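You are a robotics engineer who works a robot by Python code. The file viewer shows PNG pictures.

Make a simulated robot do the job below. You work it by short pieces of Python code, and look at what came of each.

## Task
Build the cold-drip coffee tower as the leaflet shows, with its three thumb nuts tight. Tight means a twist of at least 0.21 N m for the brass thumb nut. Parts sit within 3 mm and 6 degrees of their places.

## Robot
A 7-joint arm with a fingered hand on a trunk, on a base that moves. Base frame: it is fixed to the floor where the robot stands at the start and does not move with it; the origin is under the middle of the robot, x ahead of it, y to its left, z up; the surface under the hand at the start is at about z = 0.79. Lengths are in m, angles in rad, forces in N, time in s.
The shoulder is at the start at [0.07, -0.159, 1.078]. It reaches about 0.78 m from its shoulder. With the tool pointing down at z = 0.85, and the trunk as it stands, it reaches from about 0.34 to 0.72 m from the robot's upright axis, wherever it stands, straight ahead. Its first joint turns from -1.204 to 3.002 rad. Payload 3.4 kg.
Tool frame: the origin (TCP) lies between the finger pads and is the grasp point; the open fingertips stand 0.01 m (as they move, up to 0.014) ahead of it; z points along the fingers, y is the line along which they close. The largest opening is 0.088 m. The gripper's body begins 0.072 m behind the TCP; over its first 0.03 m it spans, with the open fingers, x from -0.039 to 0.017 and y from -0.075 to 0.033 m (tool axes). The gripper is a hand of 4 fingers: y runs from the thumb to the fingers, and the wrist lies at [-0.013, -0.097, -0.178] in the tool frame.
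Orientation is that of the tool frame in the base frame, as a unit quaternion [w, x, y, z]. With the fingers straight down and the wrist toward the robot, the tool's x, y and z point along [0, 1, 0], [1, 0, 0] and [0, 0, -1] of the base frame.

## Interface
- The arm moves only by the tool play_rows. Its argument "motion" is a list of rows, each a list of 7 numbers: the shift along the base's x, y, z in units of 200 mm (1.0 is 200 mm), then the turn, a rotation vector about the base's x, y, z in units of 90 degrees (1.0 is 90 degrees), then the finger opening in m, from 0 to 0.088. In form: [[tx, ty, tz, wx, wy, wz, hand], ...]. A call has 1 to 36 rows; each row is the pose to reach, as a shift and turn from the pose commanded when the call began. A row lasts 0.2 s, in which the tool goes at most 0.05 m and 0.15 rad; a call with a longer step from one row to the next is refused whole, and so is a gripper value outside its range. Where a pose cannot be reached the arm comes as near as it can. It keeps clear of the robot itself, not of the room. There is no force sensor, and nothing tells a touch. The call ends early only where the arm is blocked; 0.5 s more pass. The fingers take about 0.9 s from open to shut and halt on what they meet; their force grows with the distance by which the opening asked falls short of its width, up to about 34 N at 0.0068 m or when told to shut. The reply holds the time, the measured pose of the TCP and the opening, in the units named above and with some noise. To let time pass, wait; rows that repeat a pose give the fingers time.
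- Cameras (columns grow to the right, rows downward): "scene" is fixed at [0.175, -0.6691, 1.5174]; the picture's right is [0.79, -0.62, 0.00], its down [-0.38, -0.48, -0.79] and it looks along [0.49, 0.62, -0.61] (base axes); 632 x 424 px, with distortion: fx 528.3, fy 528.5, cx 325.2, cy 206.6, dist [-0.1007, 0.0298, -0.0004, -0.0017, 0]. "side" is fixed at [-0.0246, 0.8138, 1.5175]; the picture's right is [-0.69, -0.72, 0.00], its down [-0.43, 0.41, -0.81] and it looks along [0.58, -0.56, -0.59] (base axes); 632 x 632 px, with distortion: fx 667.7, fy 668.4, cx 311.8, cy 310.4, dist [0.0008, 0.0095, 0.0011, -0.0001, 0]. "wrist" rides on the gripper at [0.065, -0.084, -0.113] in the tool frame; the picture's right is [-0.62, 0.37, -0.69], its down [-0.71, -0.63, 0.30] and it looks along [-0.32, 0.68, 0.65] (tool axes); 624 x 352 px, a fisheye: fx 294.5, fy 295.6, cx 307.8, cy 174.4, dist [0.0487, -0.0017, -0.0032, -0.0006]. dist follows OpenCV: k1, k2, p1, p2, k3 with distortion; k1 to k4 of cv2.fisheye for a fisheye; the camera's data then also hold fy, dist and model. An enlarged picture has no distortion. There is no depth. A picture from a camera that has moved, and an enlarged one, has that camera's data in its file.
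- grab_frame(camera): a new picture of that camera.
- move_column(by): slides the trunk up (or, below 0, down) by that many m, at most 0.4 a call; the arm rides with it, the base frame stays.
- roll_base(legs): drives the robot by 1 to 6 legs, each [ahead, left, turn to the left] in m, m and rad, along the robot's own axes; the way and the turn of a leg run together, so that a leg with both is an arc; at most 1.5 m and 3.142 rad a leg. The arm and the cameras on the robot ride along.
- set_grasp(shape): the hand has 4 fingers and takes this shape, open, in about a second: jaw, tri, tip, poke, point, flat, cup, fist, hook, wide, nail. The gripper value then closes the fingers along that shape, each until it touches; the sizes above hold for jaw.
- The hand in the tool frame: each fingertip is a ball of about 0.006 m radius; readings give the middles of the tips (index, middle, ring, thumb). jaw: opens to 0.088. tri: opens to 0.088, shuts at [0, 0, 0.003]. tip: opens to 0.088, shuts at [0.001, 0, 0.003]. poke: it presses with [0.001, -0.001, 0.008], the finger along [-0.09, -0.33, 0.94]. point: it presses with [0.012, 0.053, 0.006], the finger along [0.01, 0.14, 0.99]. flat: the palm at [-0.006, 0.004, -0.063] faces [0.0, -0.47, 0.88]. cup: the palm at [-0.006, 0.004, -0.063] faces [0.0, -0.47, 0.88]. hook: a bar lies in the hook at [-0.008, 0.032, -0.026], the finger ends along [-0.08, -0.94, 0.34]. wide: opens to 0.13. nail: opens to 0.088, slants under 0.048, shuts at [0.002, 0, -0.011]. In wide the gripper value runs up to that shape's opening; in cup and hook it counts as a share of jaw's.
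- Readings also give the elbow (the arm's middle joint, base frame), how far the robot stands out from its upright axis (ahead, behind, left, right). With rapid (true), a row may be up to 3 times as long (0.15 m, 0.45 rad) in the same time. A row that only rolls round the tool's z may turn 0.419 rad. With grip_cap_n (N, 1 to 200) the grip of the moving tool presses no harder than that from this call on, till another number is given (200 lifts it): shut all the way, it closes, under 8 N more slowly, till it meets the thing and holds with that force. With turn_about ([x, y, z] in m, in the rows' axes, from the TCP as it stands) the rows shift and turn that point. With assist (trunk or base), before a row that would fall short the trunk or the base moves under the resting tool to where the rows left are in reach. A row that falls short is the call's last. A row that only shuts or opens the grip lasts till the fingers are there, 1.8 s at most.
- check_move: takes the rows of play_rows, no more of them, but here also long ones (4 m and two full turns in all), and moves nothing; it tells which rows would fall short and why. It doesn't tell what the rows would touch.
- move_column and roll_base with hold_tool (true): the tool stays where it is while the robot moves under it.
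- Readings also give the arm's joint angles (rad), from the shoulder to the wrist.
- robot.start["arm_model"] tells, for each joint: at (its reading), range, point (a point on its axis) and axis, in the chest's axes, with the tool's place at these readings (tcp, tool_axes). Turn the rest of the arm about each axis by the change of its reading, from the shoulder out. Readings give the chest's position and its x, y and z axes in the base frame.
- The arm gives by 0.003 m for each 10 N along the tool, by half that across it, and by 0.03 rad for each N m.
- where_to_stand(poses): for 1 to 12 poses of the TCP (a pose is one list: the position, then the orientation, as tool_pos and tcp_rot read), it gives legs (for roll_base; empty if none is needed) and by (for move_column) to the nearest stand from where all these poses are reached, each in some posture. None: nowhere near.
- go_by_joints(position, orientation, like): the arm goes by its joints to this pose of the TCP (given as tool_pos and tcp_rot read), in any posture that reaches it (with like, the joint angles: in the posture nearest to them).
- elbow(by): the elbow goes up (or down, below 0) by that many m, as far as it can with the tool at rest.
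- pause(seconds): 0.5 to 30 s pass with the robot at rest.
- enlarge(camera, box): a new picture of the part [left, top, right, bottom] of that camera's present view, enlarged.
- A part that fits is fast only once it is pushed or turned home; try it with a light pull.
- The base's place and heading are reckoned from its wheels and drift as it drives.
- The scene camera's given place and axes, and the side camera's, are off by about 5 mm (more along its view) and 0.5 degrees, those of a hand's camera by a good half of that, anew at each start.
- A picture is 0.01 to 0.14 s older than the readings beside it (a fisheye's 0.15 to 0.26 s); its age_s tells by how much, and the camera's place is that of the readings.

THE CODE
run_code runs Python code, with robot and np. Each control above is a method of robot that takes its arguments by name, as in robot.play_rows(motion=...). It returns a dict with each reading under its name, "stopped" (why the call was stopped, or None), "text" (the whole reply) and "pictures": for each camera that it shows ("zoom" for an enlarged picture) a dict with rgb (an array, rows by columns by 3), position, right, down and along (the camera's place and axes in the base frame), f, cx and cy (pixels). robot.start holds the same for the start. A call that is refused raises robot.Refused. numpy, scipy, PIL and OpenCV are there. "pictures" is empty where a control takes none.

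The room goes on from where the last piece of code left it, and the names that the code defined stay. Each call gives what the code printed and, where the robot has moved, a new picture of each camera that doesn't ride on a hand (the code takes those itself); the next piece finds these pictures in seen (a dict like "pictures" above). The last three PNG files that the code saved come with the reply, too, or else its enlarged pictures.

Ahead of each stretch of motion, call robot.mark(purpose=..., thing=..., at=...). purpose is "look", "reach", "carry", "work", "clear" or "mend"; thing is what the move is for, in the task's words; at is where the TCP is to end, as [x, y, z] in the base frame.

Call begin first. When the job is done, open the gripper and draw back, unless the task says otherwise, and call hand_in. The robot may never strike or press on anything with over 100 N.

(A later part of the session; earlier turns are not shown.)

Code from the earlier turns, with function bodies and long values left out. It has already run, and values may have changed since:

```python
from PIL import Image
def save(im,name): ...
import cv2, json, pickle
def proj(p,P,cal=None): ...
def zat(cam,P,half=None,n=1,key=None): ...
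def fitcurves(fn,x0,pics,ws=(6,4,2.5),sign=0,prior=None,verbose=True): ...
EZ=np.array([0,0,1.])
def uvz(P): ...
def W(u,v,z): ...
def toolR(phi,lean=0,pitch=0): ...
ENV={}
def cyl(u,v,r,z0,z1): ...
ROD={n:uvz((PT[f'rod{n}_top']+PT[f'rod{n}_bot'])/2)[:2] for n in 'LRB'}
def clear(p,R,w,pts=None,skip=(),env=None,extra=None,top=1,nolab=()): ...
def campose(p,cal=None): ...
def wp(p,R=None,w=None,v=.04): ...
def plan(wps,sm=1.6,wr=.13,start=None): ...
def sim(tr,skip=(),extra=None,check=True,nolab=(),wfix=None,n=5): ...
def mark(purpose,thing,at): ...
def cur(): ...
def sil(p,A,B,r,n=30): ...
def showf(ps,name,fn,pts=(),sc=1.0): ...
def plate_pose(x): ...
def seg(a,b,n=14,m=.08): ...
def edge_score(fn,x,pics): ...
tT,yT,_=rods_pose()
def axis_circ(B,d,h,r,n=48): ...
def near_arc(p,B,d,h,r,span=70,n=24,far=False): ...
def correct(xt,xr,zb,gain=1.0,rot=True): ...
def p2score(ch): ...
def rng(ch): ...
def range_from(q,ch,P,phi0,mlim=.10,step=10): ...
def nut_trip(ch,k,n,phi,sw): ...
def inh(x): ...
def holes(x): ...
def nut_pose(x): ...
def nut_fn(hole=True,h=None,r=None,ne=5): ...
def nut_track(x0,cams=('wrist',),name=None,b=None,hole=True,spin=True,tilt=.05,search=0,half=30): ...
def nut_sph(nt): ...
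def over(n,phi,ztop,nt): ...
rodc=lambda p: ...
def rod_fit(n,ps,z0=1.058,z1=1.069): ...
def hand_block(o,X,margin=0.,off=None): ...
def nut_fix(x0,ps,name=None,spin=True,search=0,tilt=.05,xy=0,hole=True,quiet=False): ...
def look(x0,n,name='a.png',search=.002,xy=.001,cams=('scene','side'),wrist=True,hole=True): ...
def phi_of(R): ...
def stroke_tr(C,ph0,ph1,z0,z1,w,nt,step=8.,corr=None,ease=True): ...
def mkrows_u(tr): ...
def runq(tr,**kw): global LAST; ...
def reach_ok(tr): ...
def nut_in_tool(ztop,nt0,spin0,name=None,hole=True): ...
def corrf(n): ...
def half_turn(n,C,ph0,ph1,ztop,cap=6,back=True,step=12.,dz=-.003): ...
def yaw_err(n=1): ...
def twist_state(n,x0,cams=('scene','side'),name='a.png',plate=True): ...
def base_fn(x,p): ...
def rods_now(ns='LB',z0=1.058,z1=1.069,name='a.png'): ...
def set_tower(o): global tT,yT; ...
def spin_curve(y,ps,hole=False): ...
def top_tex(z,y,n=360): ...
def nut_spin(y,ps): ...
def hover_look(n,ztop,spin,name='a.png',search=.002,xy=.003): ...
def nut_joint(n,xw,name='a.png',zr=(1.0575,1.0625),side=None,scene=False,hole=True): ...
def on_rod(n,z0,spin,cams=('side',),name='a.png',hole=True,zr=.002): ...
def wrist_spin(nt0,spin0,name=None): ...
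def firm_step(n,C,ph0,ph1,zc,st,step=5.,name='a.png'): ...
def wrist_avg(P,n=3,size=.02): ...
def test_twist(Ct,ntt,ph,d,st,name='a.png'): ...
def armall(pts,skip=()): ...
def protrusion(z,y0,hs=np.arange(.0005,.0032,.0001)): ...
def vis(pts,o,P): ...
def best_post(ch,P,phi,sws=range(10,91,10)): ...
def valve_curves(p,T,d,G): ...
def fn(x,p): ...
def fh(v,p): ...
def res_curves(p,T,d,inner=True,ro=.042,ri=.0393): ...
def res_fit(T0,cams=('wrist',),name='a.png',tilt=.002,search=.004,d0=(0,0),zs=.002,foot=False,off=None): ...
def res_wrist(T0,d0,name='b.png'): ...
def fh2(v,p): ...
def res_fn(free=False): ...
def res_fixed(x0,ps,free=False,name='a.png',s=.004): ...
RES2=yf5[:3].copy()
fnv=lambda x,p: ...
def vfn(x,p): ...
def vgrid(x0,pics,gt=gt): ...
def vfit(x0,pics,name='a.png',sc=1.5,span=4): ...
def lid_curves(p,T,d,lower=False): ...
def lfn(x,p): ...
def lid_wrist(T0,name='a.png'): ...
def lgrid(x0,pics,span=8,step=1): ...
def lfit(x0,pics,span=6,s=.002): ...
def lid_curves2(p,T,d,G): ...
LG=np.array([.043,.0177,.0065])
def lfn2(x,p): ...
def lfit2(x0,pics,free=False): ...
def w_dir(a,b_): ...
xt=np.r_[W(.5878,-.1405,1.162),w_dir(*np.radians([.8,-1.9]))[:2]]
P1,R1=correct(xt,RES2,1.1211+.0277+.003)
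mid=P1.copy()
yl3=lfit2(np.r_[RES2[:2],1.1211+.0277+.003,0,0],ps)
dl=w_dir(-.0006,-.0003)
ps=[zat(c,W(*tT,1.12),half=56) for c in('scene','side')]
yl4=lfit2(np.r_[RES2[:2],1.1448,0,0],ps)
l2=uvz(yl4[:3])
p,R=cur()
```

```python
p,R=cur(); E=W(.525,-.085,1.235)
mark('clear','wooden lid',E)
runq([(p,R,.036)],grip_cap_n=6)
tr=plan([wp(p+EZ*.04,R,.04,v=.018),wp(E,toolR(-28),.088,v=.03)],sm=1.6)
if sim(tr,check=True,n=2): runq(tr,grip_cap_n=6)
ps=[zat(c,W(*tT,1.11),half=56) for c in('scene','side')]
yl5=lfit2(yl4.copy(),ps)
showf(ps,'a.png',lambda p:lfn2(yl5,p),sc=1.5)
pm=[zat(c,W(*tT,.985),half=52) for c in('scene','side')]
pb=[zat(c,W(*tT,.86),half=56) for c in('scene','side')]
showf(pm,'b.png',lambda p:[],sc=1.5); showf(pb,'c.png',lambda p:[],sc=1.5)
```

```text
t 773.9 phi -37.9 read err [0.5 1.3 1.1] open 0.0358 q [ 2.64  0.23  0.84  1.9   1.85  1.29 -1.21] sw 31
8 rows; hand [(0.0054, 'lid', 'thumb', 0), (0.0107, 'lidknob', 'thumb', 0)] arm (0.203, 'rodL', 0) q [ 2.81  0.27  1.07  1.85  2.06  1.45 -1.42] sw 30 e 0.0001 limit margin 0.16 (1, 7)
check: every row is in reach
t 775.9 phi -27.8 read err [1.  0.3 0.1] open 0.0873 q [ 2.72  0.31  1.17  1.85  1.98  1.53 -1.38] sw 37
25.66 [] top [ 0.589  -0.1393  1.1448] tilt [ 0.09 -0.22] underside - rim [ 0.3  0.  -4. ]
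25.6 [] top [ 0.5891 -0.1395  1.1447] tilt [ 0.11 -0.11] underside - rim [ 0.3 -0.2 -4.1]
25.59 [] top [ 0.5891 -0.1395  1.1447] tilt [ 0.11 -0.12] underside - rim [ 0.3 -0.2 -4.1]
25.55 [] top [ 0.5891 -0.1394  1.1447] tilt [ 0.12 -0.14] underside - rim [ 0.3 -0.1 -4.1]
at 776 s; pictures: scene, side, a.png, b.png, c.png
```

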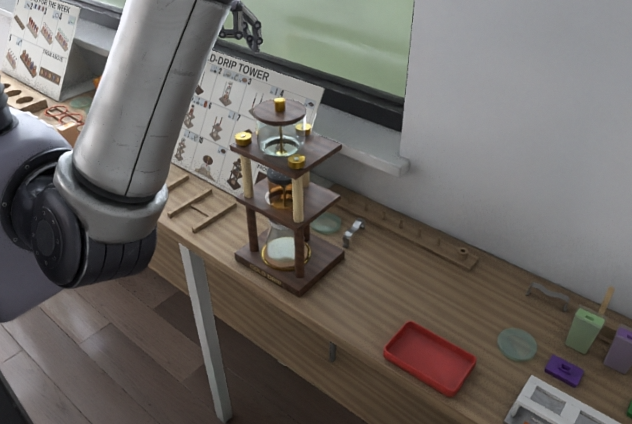

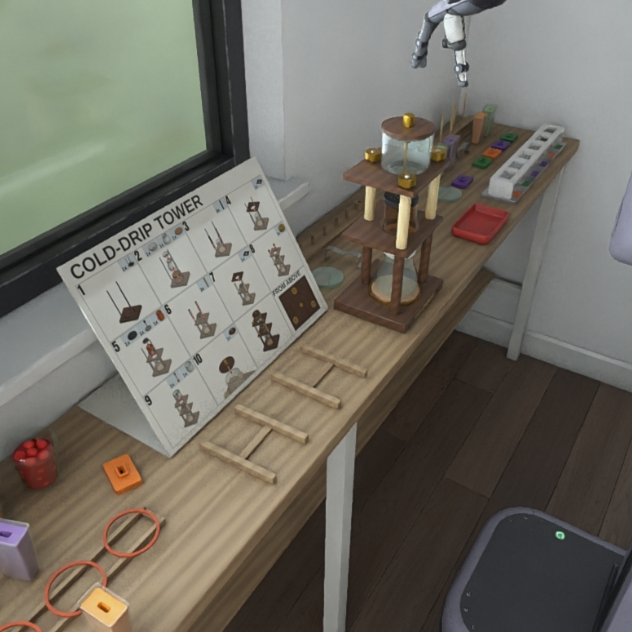

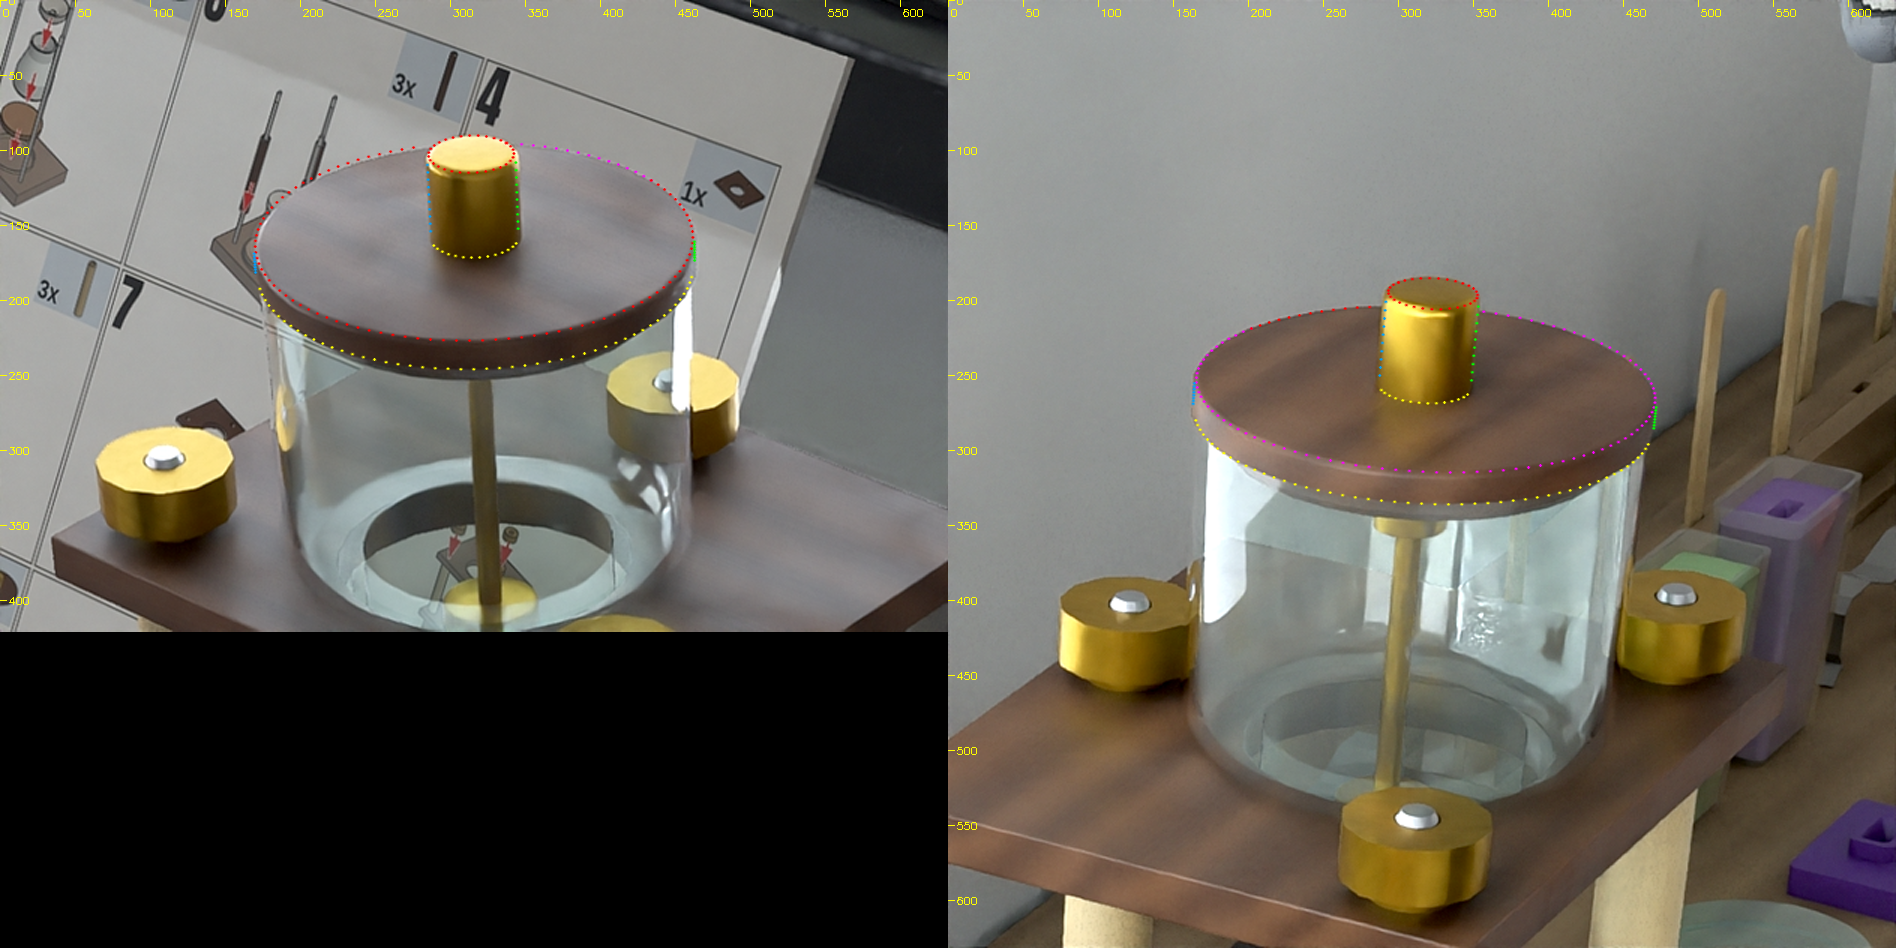

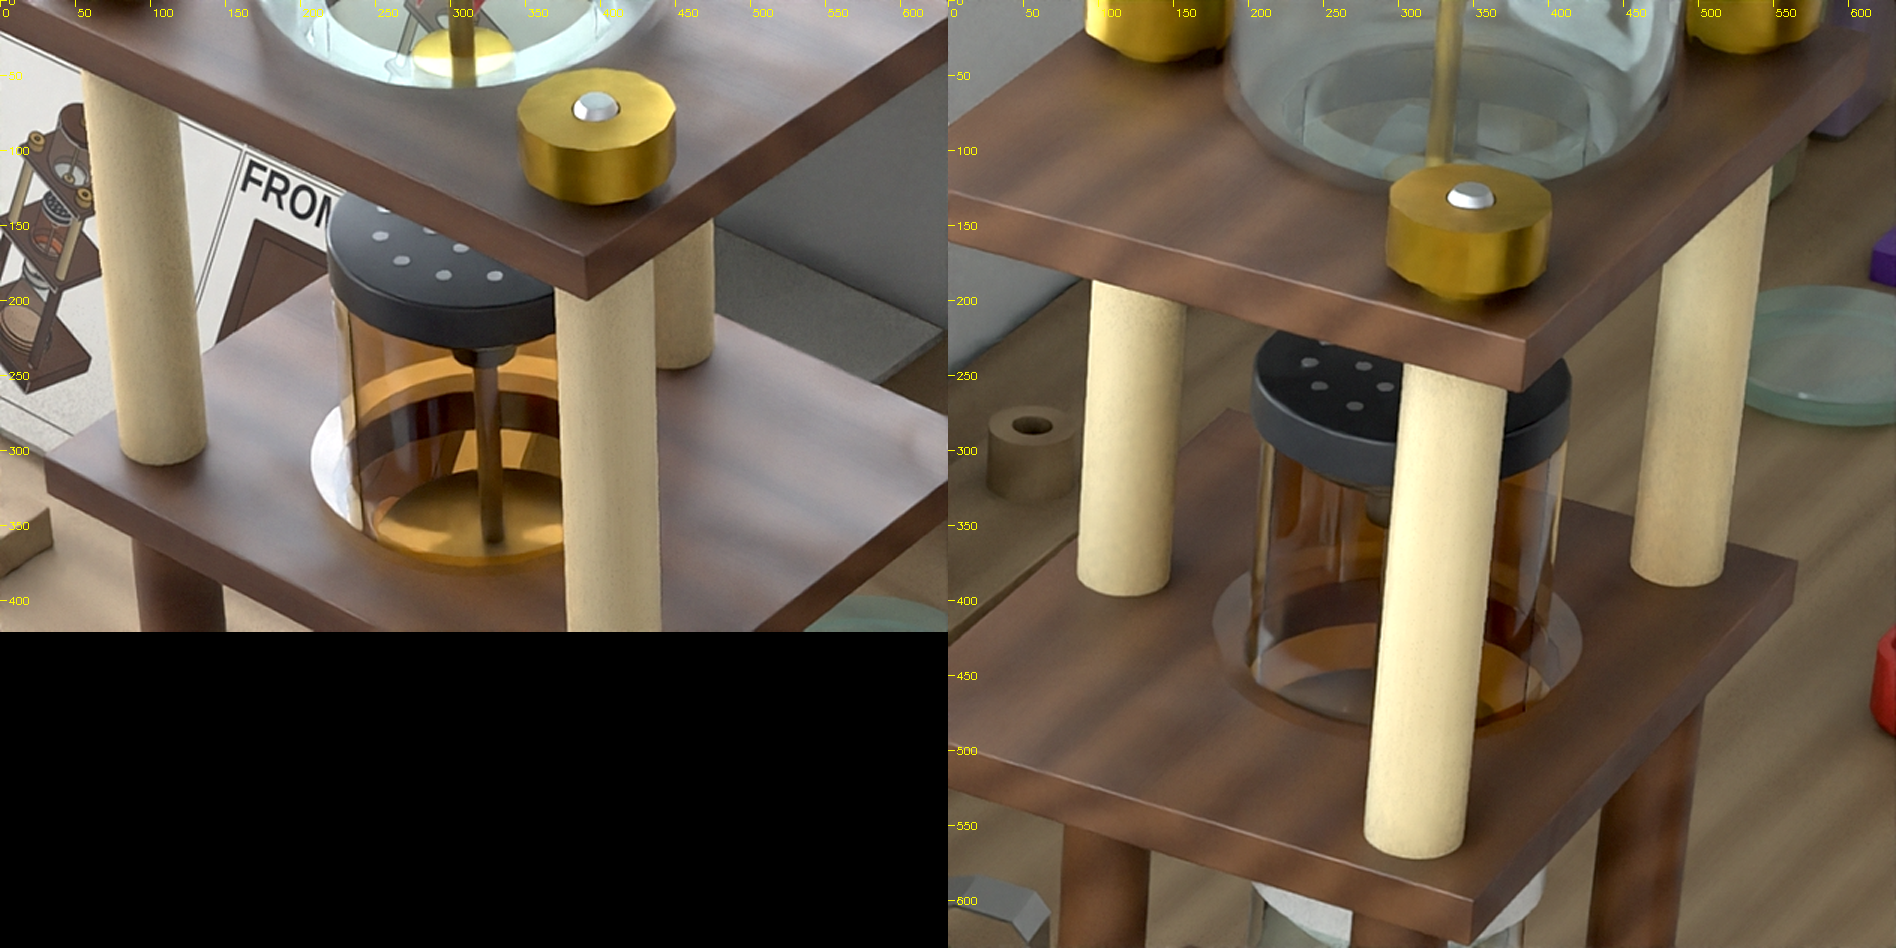

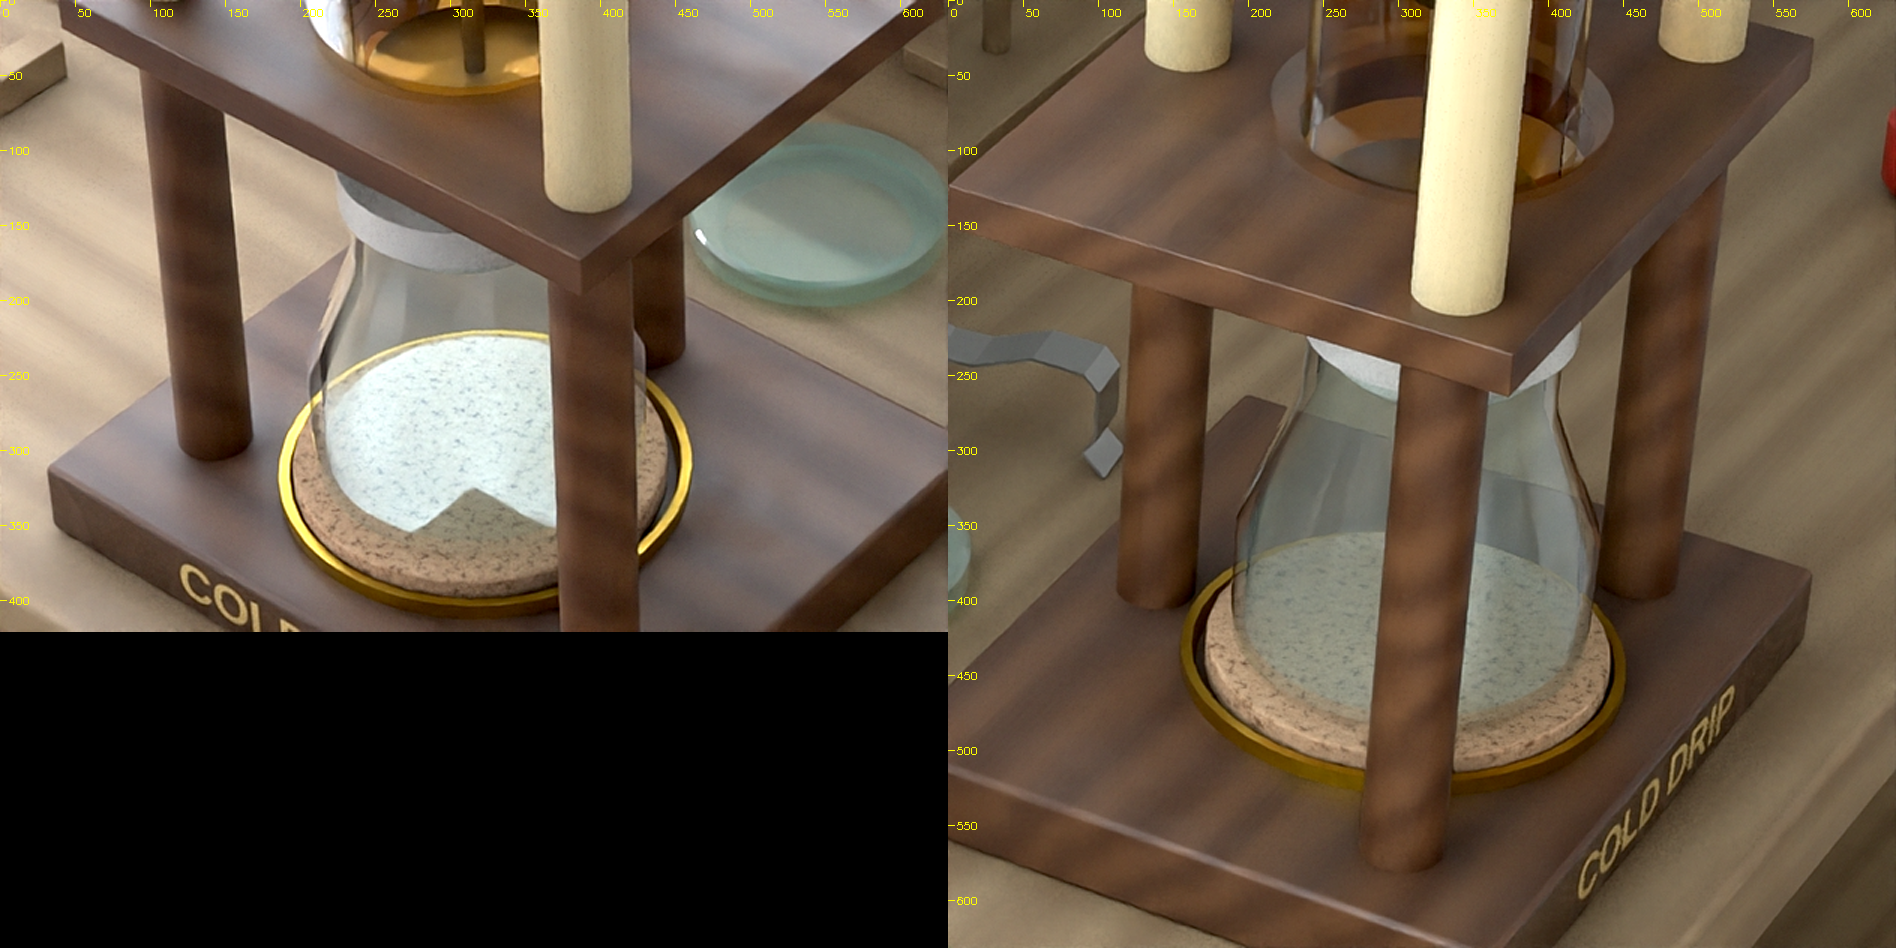

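```python
def hidden(o,c,zplates=((.9346,.9458),(1.046,1.056))):
    """points hidden by tubes or plates"""
    O=uvz(o); C=np.array([uvz(x) for x in c]); h=np.zeros(len(C),bool)
    for t in np.linspace(.002,.25,400):
        X=C+(O-C)/np.linalg.norm(O-C,axis=1)[:,None]*t
        for k in 'LRB': h|=(np.linalg.norm(X[:,:2]-ROD[k],axis=1)<.0098)&(X[:,2]<1.05)
        inb=(X[:,0]>.5365)&(X[:,0]<.665)&(X[:,1]>-.2175)&(X[:,1]<-.0625)&(np.linalg.norm(X[:,:2]-tT,axis=1)>.029)
        for z0,z1 in zplates: h|=inb&(X[:,2]>z0-.001)&(X[:,2]<z1+.001)
    return h
def segfit(fn,x0,pics,key,spread=.001,n=8,prior=None):
    S={}
    for ip,p in enumerate(pics):
        o,_=campose(p); S[id(p)]=[]
        for i,c in enumerate(fn(x0,p)):
            v=~hidden(o,c); k=0
            while k<len(c):
                j=k
                while j<len(c) and v[j]: j+=1
                if j-k>=4: S[id(p)].append((i,k,j))
                k=j+1
    def f2(x,p):
        cs=fn(x,p); return [cs[i][k:j] for i,k,j in S[id(p)]]
    rng=np.random.default_rng(1); out=[]
    for k in range(n):
        x=x0.copy(); x[:3]+=rng.normal(0,spread,3)*(k>0)
        y=fitcurves(f2,x,pics,ws=(5,3,2),verbose=False,prior=prior); out.append((edge_score(f2,y,pics),tuple(y)))
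    out.sort(reverse=True); y=np.array(out[0][1])
    print(key,[(round(s_,1),np.round((uvz(np.array(a[:3]))[:2]-tT)*1e3,1).tolist(),round(a[2],4),np.round(np.array(a[3:])*1e3,1).tolist()) for s_,a in out[:3]])
    return y,f2
res={}
res['ring']=segfit(lambda x,p:[axis_circ(x[:3],EZ,0,x[3],120),axis_circ(x[:3],EZ,0,x[4],120)],np.r_[W(*tT,.8125),.0468,.0447],pb,'ring')
res['coaster']=segfit(lambda x,p:[near_arc(p,x[:3],EZ,0,x[3],span=110,n=80)],np.r_[W(tT[0]-.0005,tT[1]+.001,.8155),.0425],pb,'coaster')
res['disc']=segfit(lambda x,p:[axis_circ(x[:3],EZ,0,.029,90),near_arc(p,x[:3],EZ,-.0098,.029,span=70,n=40)]+sil(p,x[:3]-EZ*.001,x[:3]-EZ*.009,.0293,8),W(tT[0]+.0015,tT[1]-.0005,1.005),pm,'disc')
res['cup']=segfit(lambda x,p:[axis_circ(x[:3],EZ,0,x[3],120)],np.r_[W(tT[0]+.001,tT[1],.9485),.0352],pm,'cup flange')
res['filt']=segfit(lambda x,p:[near_arc(p,x[:3],EZ,.003,.0238,span=50,n=30,far=True)]+sil(p,x[:3]+EZ*.010,x[:3]+EZ*.04,.0022,20),W(tT[0],tT[1],.9275),pm,'filter')
showf(pb,'a.png',lambda p:sum([res[k][1](res[k][0],p) for k in('ring','coaster')],[]),sc=1.5)
showf(pm,'b.png',lambda p:sum([res[k][1](res[k][0],p) for k in('disc','cup','filt')],[]),sc=1.5)
```

```text
ring [(np.float64(20.3), [-0.6, 0.6], np.float64(0.8143), [47.3, 44.7]), (np.float64(20.2), [-0.1, 0.9], np.float64(0.8145), [47.4, 44.8]), (np.float64(19.9), [-0.7, 0.1], np.float64(0.8142), [47.2, 44.9])]
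coaster [(np.float64(7.7), [-0.6, 0.4], np.float64(0.8179), [43.9]), (np.float64(7.3), [-1.3, 1.5], np.float64(0.8147), [43.7]), (np.float64(7.2), [0.7, 2.0], np.float64(0.8157), [44.0])]
disc [(np.float64(8.9), [3.3, 1.1], np.float64(1.005), []), (np.float64(8.9), [3.3, 1.1], np.float64(1.005), []), (np.float64(8.9), [3.3, 1.1], np.float64(1.005), [])]
cup flange [(np.float64(9.0), [2.4, 0.4], np.float64(0.9505), [35.1]), (np.float64(9.0), [2.5, 0.5], np.float64(0.9506), [35.1]), (np.float64(6.2), [2.0, -0.1], np.float64(0.9495), [35.4])]
filter [(np.float64(4.4), [3.3, 0.3], np.float64(0.926), []), (np.float64(4.4), [3.3, 0.3], np.float64(0.926), []), (np.float64(3.0), [-1.3, 2.2], np.float64(0.9288), [])]
at 776 s; pictures: a.png, b.png
```

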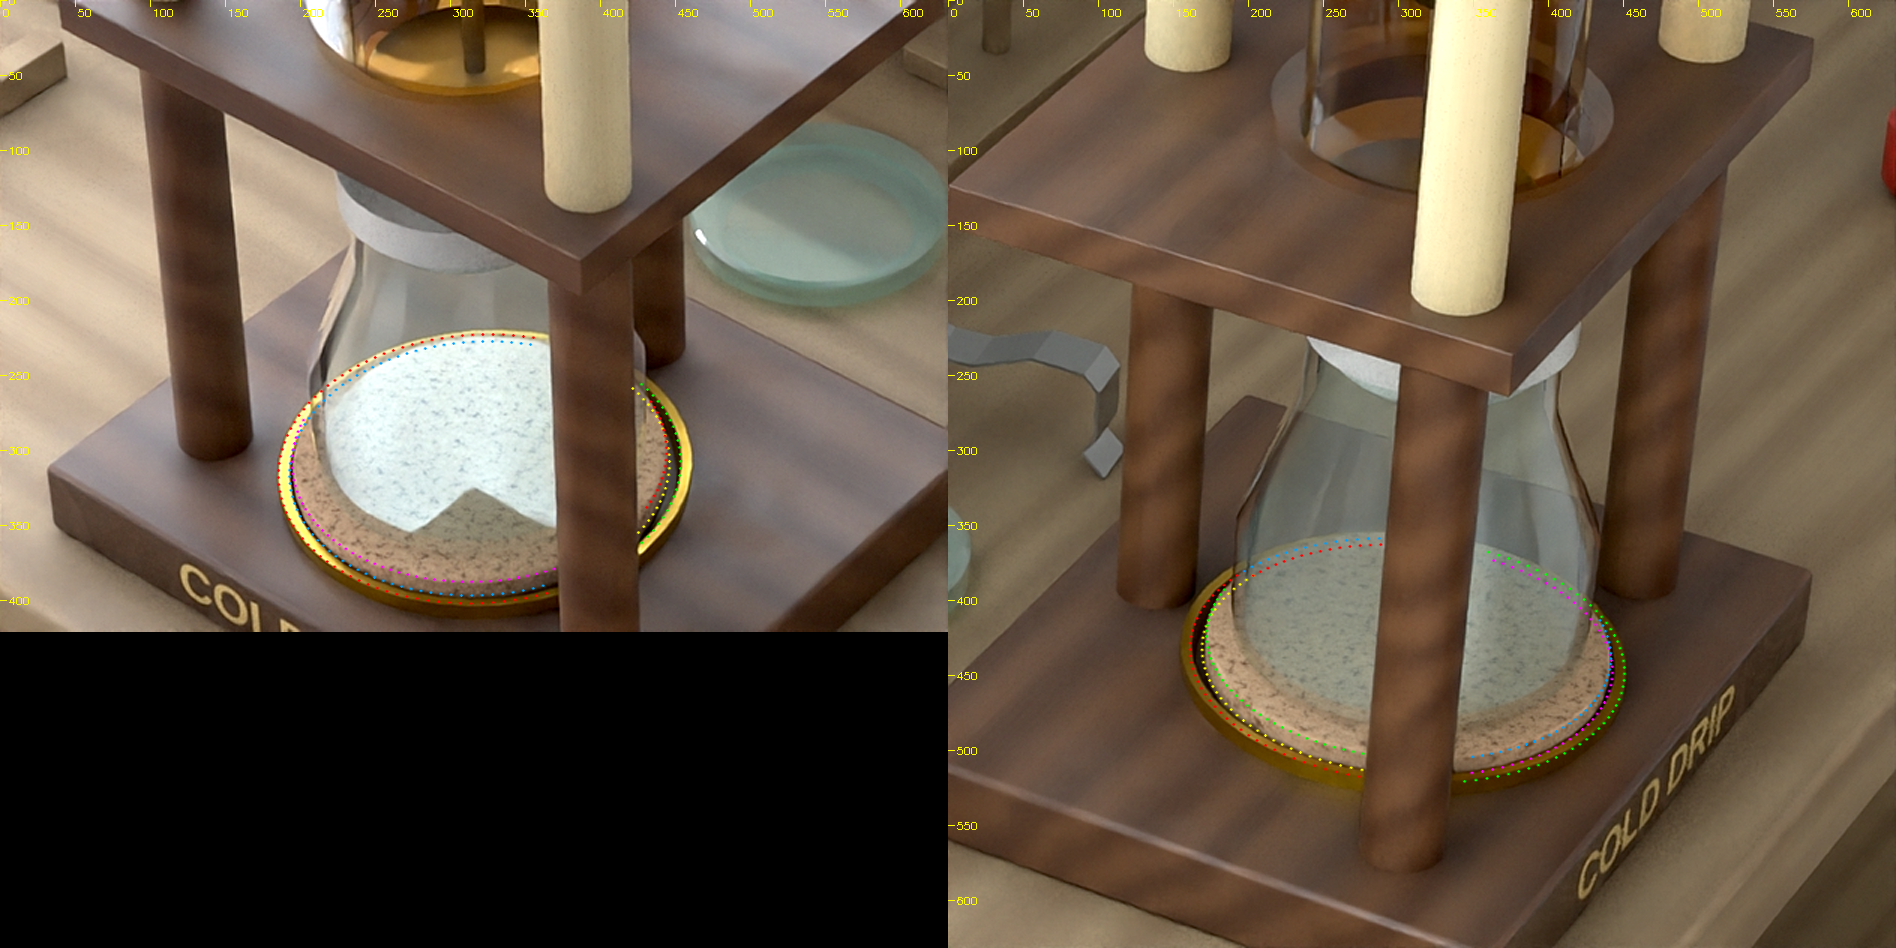

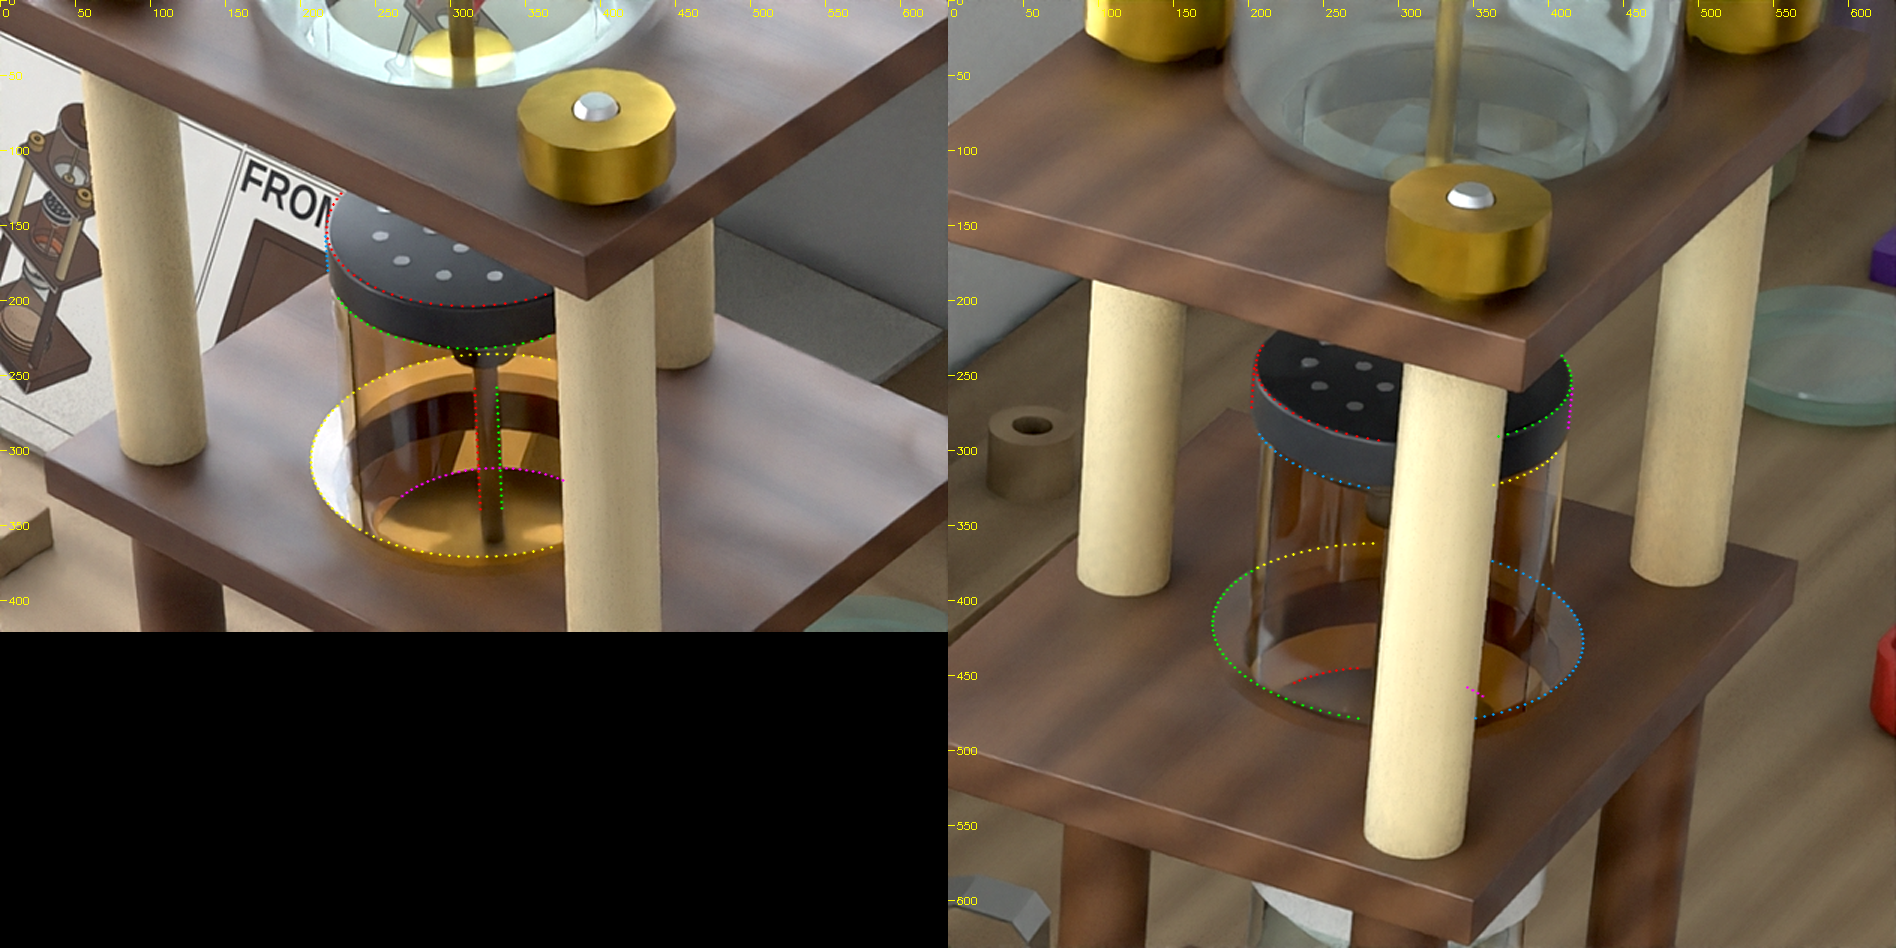

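```python
res['ring']=segfit(lambda x,p:[axis_circ(x[:3],EZ,0,x[3],140)[:],near_arc(p,x[:3],EZ,-x[4],x[3],span=75,n=50)],np.r_[W(tT[0]+.001,tT[1]+.0005,.8140),.0492,.004],pb,'ring',spread=.0006,n=10)
showf(pb,'a.png',lambda p:res['ring'][1](res['ring'][0],p),sc=1.5)
```

```text
ring [(np.float64(18.5), [0.6, -0.3], np.float64(0.8144), [48.5, 4.2]), (np.float64(18.5), [0.6, -0.3], np.float64(0.8144), [48.5, 4.2]), (np.float64(18.5), [0.6, -0.3], np.float64(0.8144), [48.5, 4.2])]
at 776 s; pictures: a.png
```

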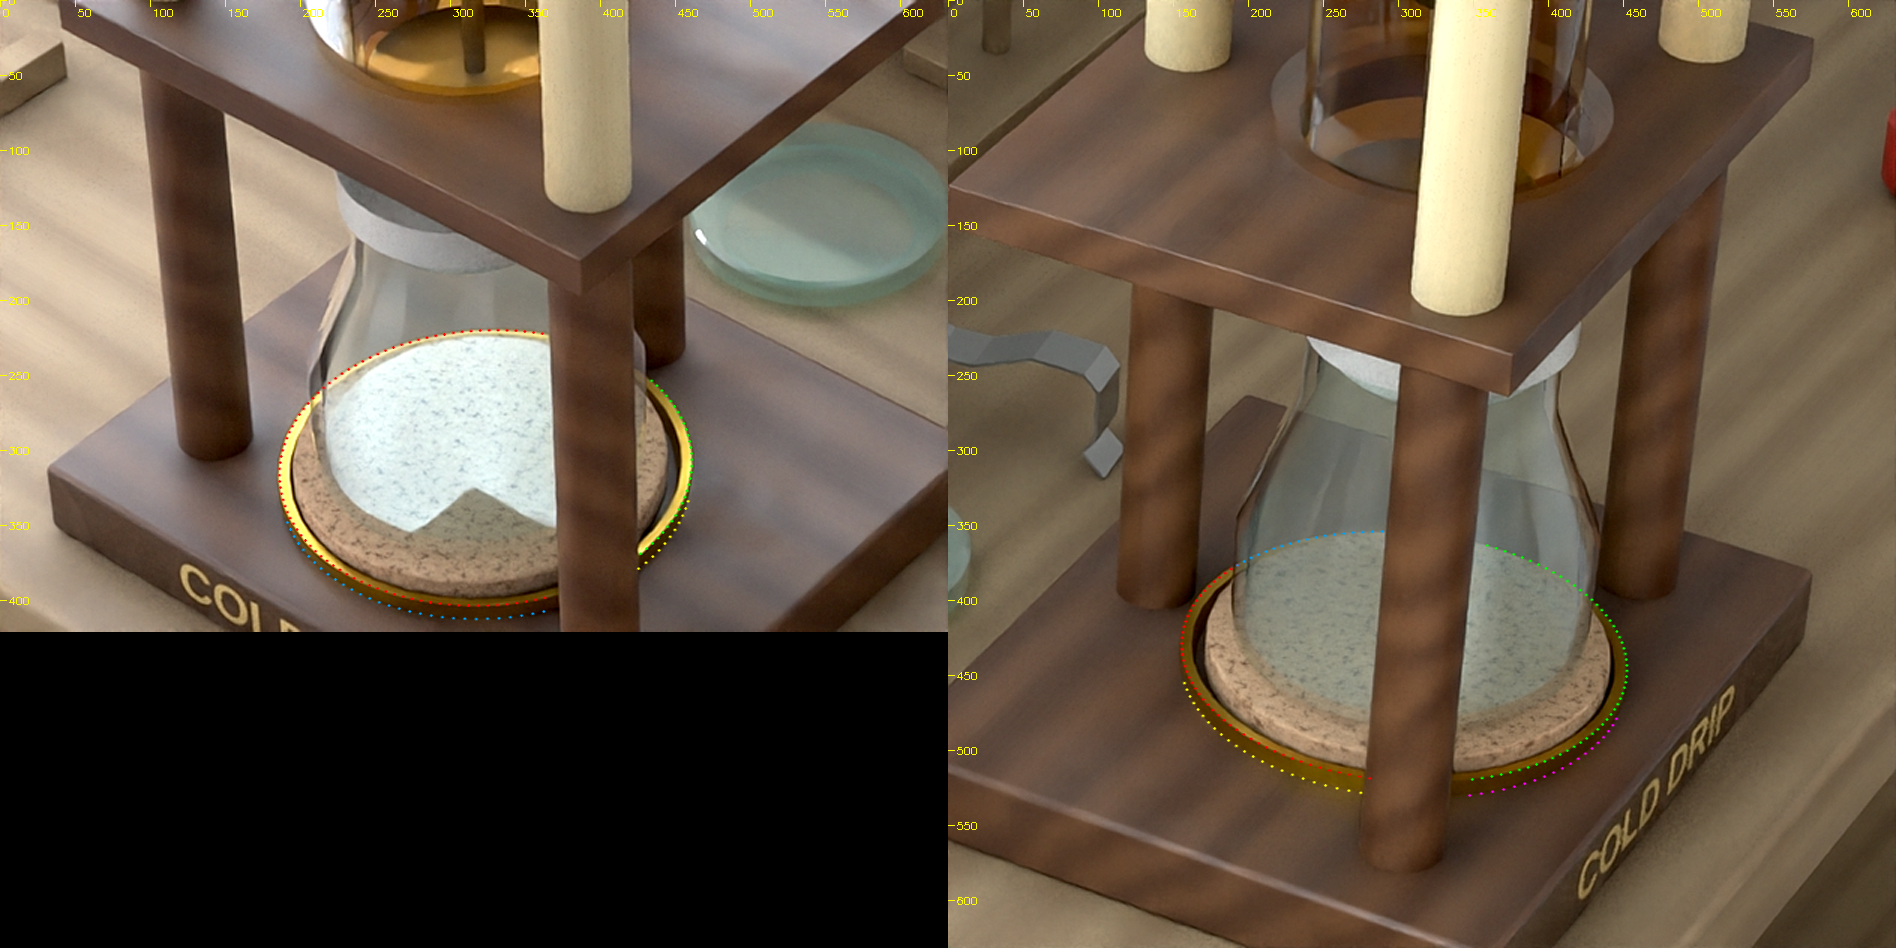

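```python
def plate_edges(x,p):
    P,R=plate_pose(np.r_[x[:3],x[3],0,0]); o,_=campose(p); ol=(o-P)@R; th=.010
    K=[(-.05,-.075),(.075,-.075),(.075,.075),(-.05,.075)]; N=[(0,-1),(1,0),(0,1),(-1,0)]; out=[]
    for i in range(4): out.append(seg([*K[i],0],[*K[(i+1)%4],0],40))
    for i in range(4):
        if (ol[:2]-K[i])@N[i]>0.02: out.append(seg([*K[i],-th],[*K[(i+1)%4],-th],40))
    return [c@R.T+P for c in out]
def hid_pl(o,c,z):  # hide by other plates and tubes
    return hidden(o,c,zplates=[zz for zz in ((.9346,.9458),(1.046,1.056)) if zz[0]>z+.005])
def segfit2(fn,x0,pics,hid,spread,n=8):
    S={}
    for p in pics:
        o,_=campose(p); S[id(p)]=[]
        for i,c in enumerate(fn(x0,p)):
            uv=proj(p,c); H_,W_=p['rgb'].shape[:2]
            v=~hid(o,c)&(uv[:,0]>8)&(uv[:,0]<W_-8)&(uv[:,1]>8)&(uv[:,1]<H_-8); k=0
            while k<len(c):
                j=k
                while j<len(c) and v[j]: j+=1
                if j-k>=3: S[id(p)].append((i,k,j))
                k=j+1
    def f2(x,p):
        cs=fn(x,p); return [cs[i][k:j] for i,k,j in S[id(p)]]
    pics=[p for p in pics if S[id(p)]]
    rng=np.random.default_rng(1); out=[]
    for k in range(n):
        y=fitcurves(f2,x0+rng.normal(0,1,len(x0))*spread*(k>0),pics,ws=(6,4,2.5),verbose=False); out.append((edge_score(f2,y,pics),tuple(y)))
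    out.sort(reverse=True); return [np.array(a[1]) for a in out],f2
pw=[zat(c,W(*tT,.99),half=80) for c in('scene','side')]
ov=[]
for nm,z in (('plate1',.9458),('plate2',1.056)):
    ys,f2=segfit2(plate_edges,np.array([tT[0]+.001,tT[1],z,np.radians(1.3)]),pw,lambda o,c:hid_pl(o,c,z),np.array([.001,.001,.0005,.008]))
    print(nm,[(np.round((y[:2]-tT)*1e3,1).tolist(),round(y[2],4),round(np.degrees(y[3]),2)) for y in ys[:3]]); ov.append((f2,ys[0])); res[nm]=ys[0]
for nm,z0,z1,pp in (('dark',.815,.925,pb),('light',.95,1.04,pm)):
    for k in 'LRB':
        fn=lambda x,p:sil(p,W(x[0],x[1],z0),W(x[0],x[1],z1),x[2],40)
        def hid(o,c):
            O=uvz(o); dd=(o-c); dd/=np.linalg.norm(dd,axis=1)[:,None]; return hidden(o,c+dd*.012)
        try:
            ys,f2=segfit2(fn,np.r_[ROD[k],.0088],pp,hid,np.array([.0006,.0006,0]),n=4)
            print(nm,k,np.round((ys[0][:2]-ROD[k])*1e3,1),round(ys[0][2]*1e3,1))
        except Exception as e: print(nm,k,'not seen',e)
showf(pw,'a.png',lambda p:sum([f(y,p) for f,y in ov],[]),sc=1.5)
```

```text
plate1 [([1.0, 0.0], np.float64(0.9461), np.float64(1.67)), ([1.0, 0.0], np.float64(0.9461), np.float64(1.67)), ([1.0, 0.0], np.float64(0.9461), np.float64(1.67))]
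plate2 [([0.3, 0.4], np.float64(1.0563), np.float64(1.26)), ([0.3, 0.4], np.float64(1.0563), np.float64(1.26)), ([0.3, 0.4], np.float64(1.0563), np.float64(1.26))]
dark L [ 1.4 -0. ] 8.9
dark R [1.2 0.2] 8.9
dark B [1.3 0.1] 8.9
light L [ 0.3 -0.4] 9.0
light R [ 0.8 -0.2] 9.0
light B [1. 0.] 8.9
at 776 s; pictures: a.png
```

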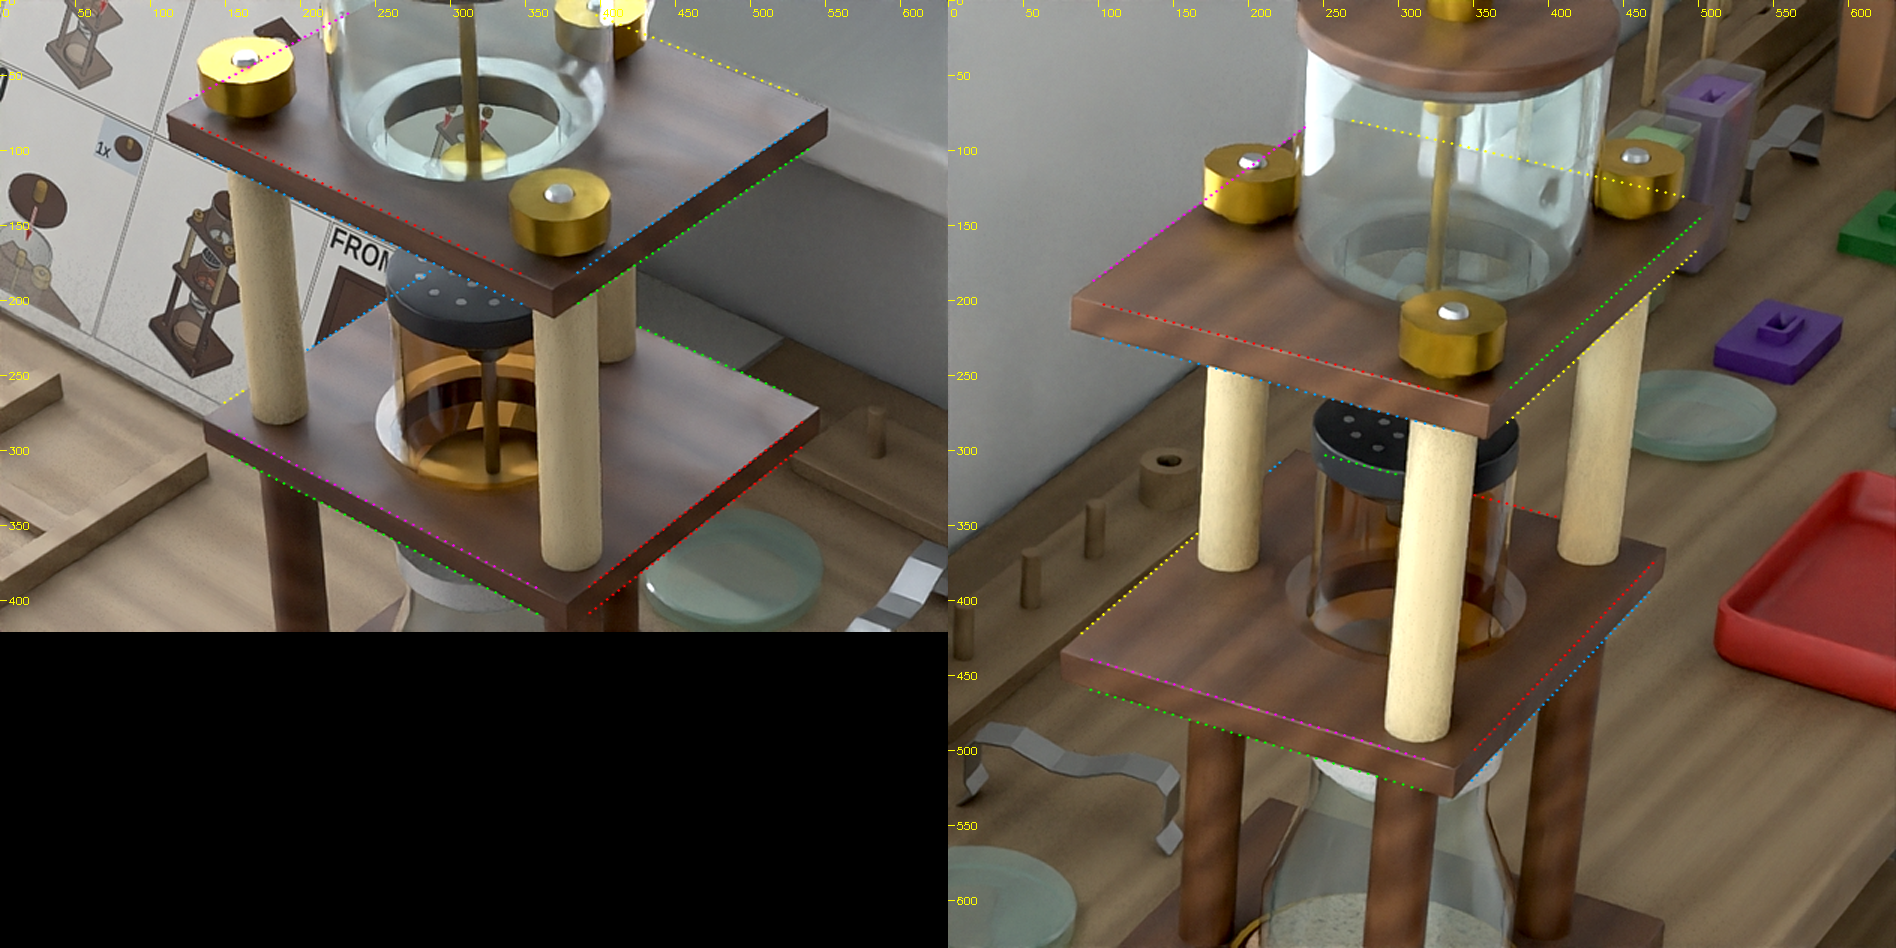

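```python
pb=[zat(c,W(*tT,.862),half=52,n=2) for c in('scene','side')]
def big(ps,name,boxes,sc=3,fn=None):
    ims=[]
    for p,bx in zip(ps,boxes):
        im=Image.fromarray(p['rgb']).crop(bx); im=im.resize((im.width*sc,im.height*sc),Image.BICUBIC); a=np.array(im).copy()
        if fn:
            for c in fn(p):
                for u_,v_ in proj(p,c): cv2.circle(a,(int((u_+.5-bx[0])*sc),int((v_+.5-bx[1])*sc)),1,(255,0,0),-1)
        ims.append(a)
    H=max(i.shape[0] for i in ims); save(np.hstack([np.pad(i,((0,H-i.shape[0]),(0,0),(0,0))) for i in ims]),name)
big(pb,'a.png',[(165,100,480,420),(140,200,470,560)])
```

```text
at 776 s; pictures: a.png
```

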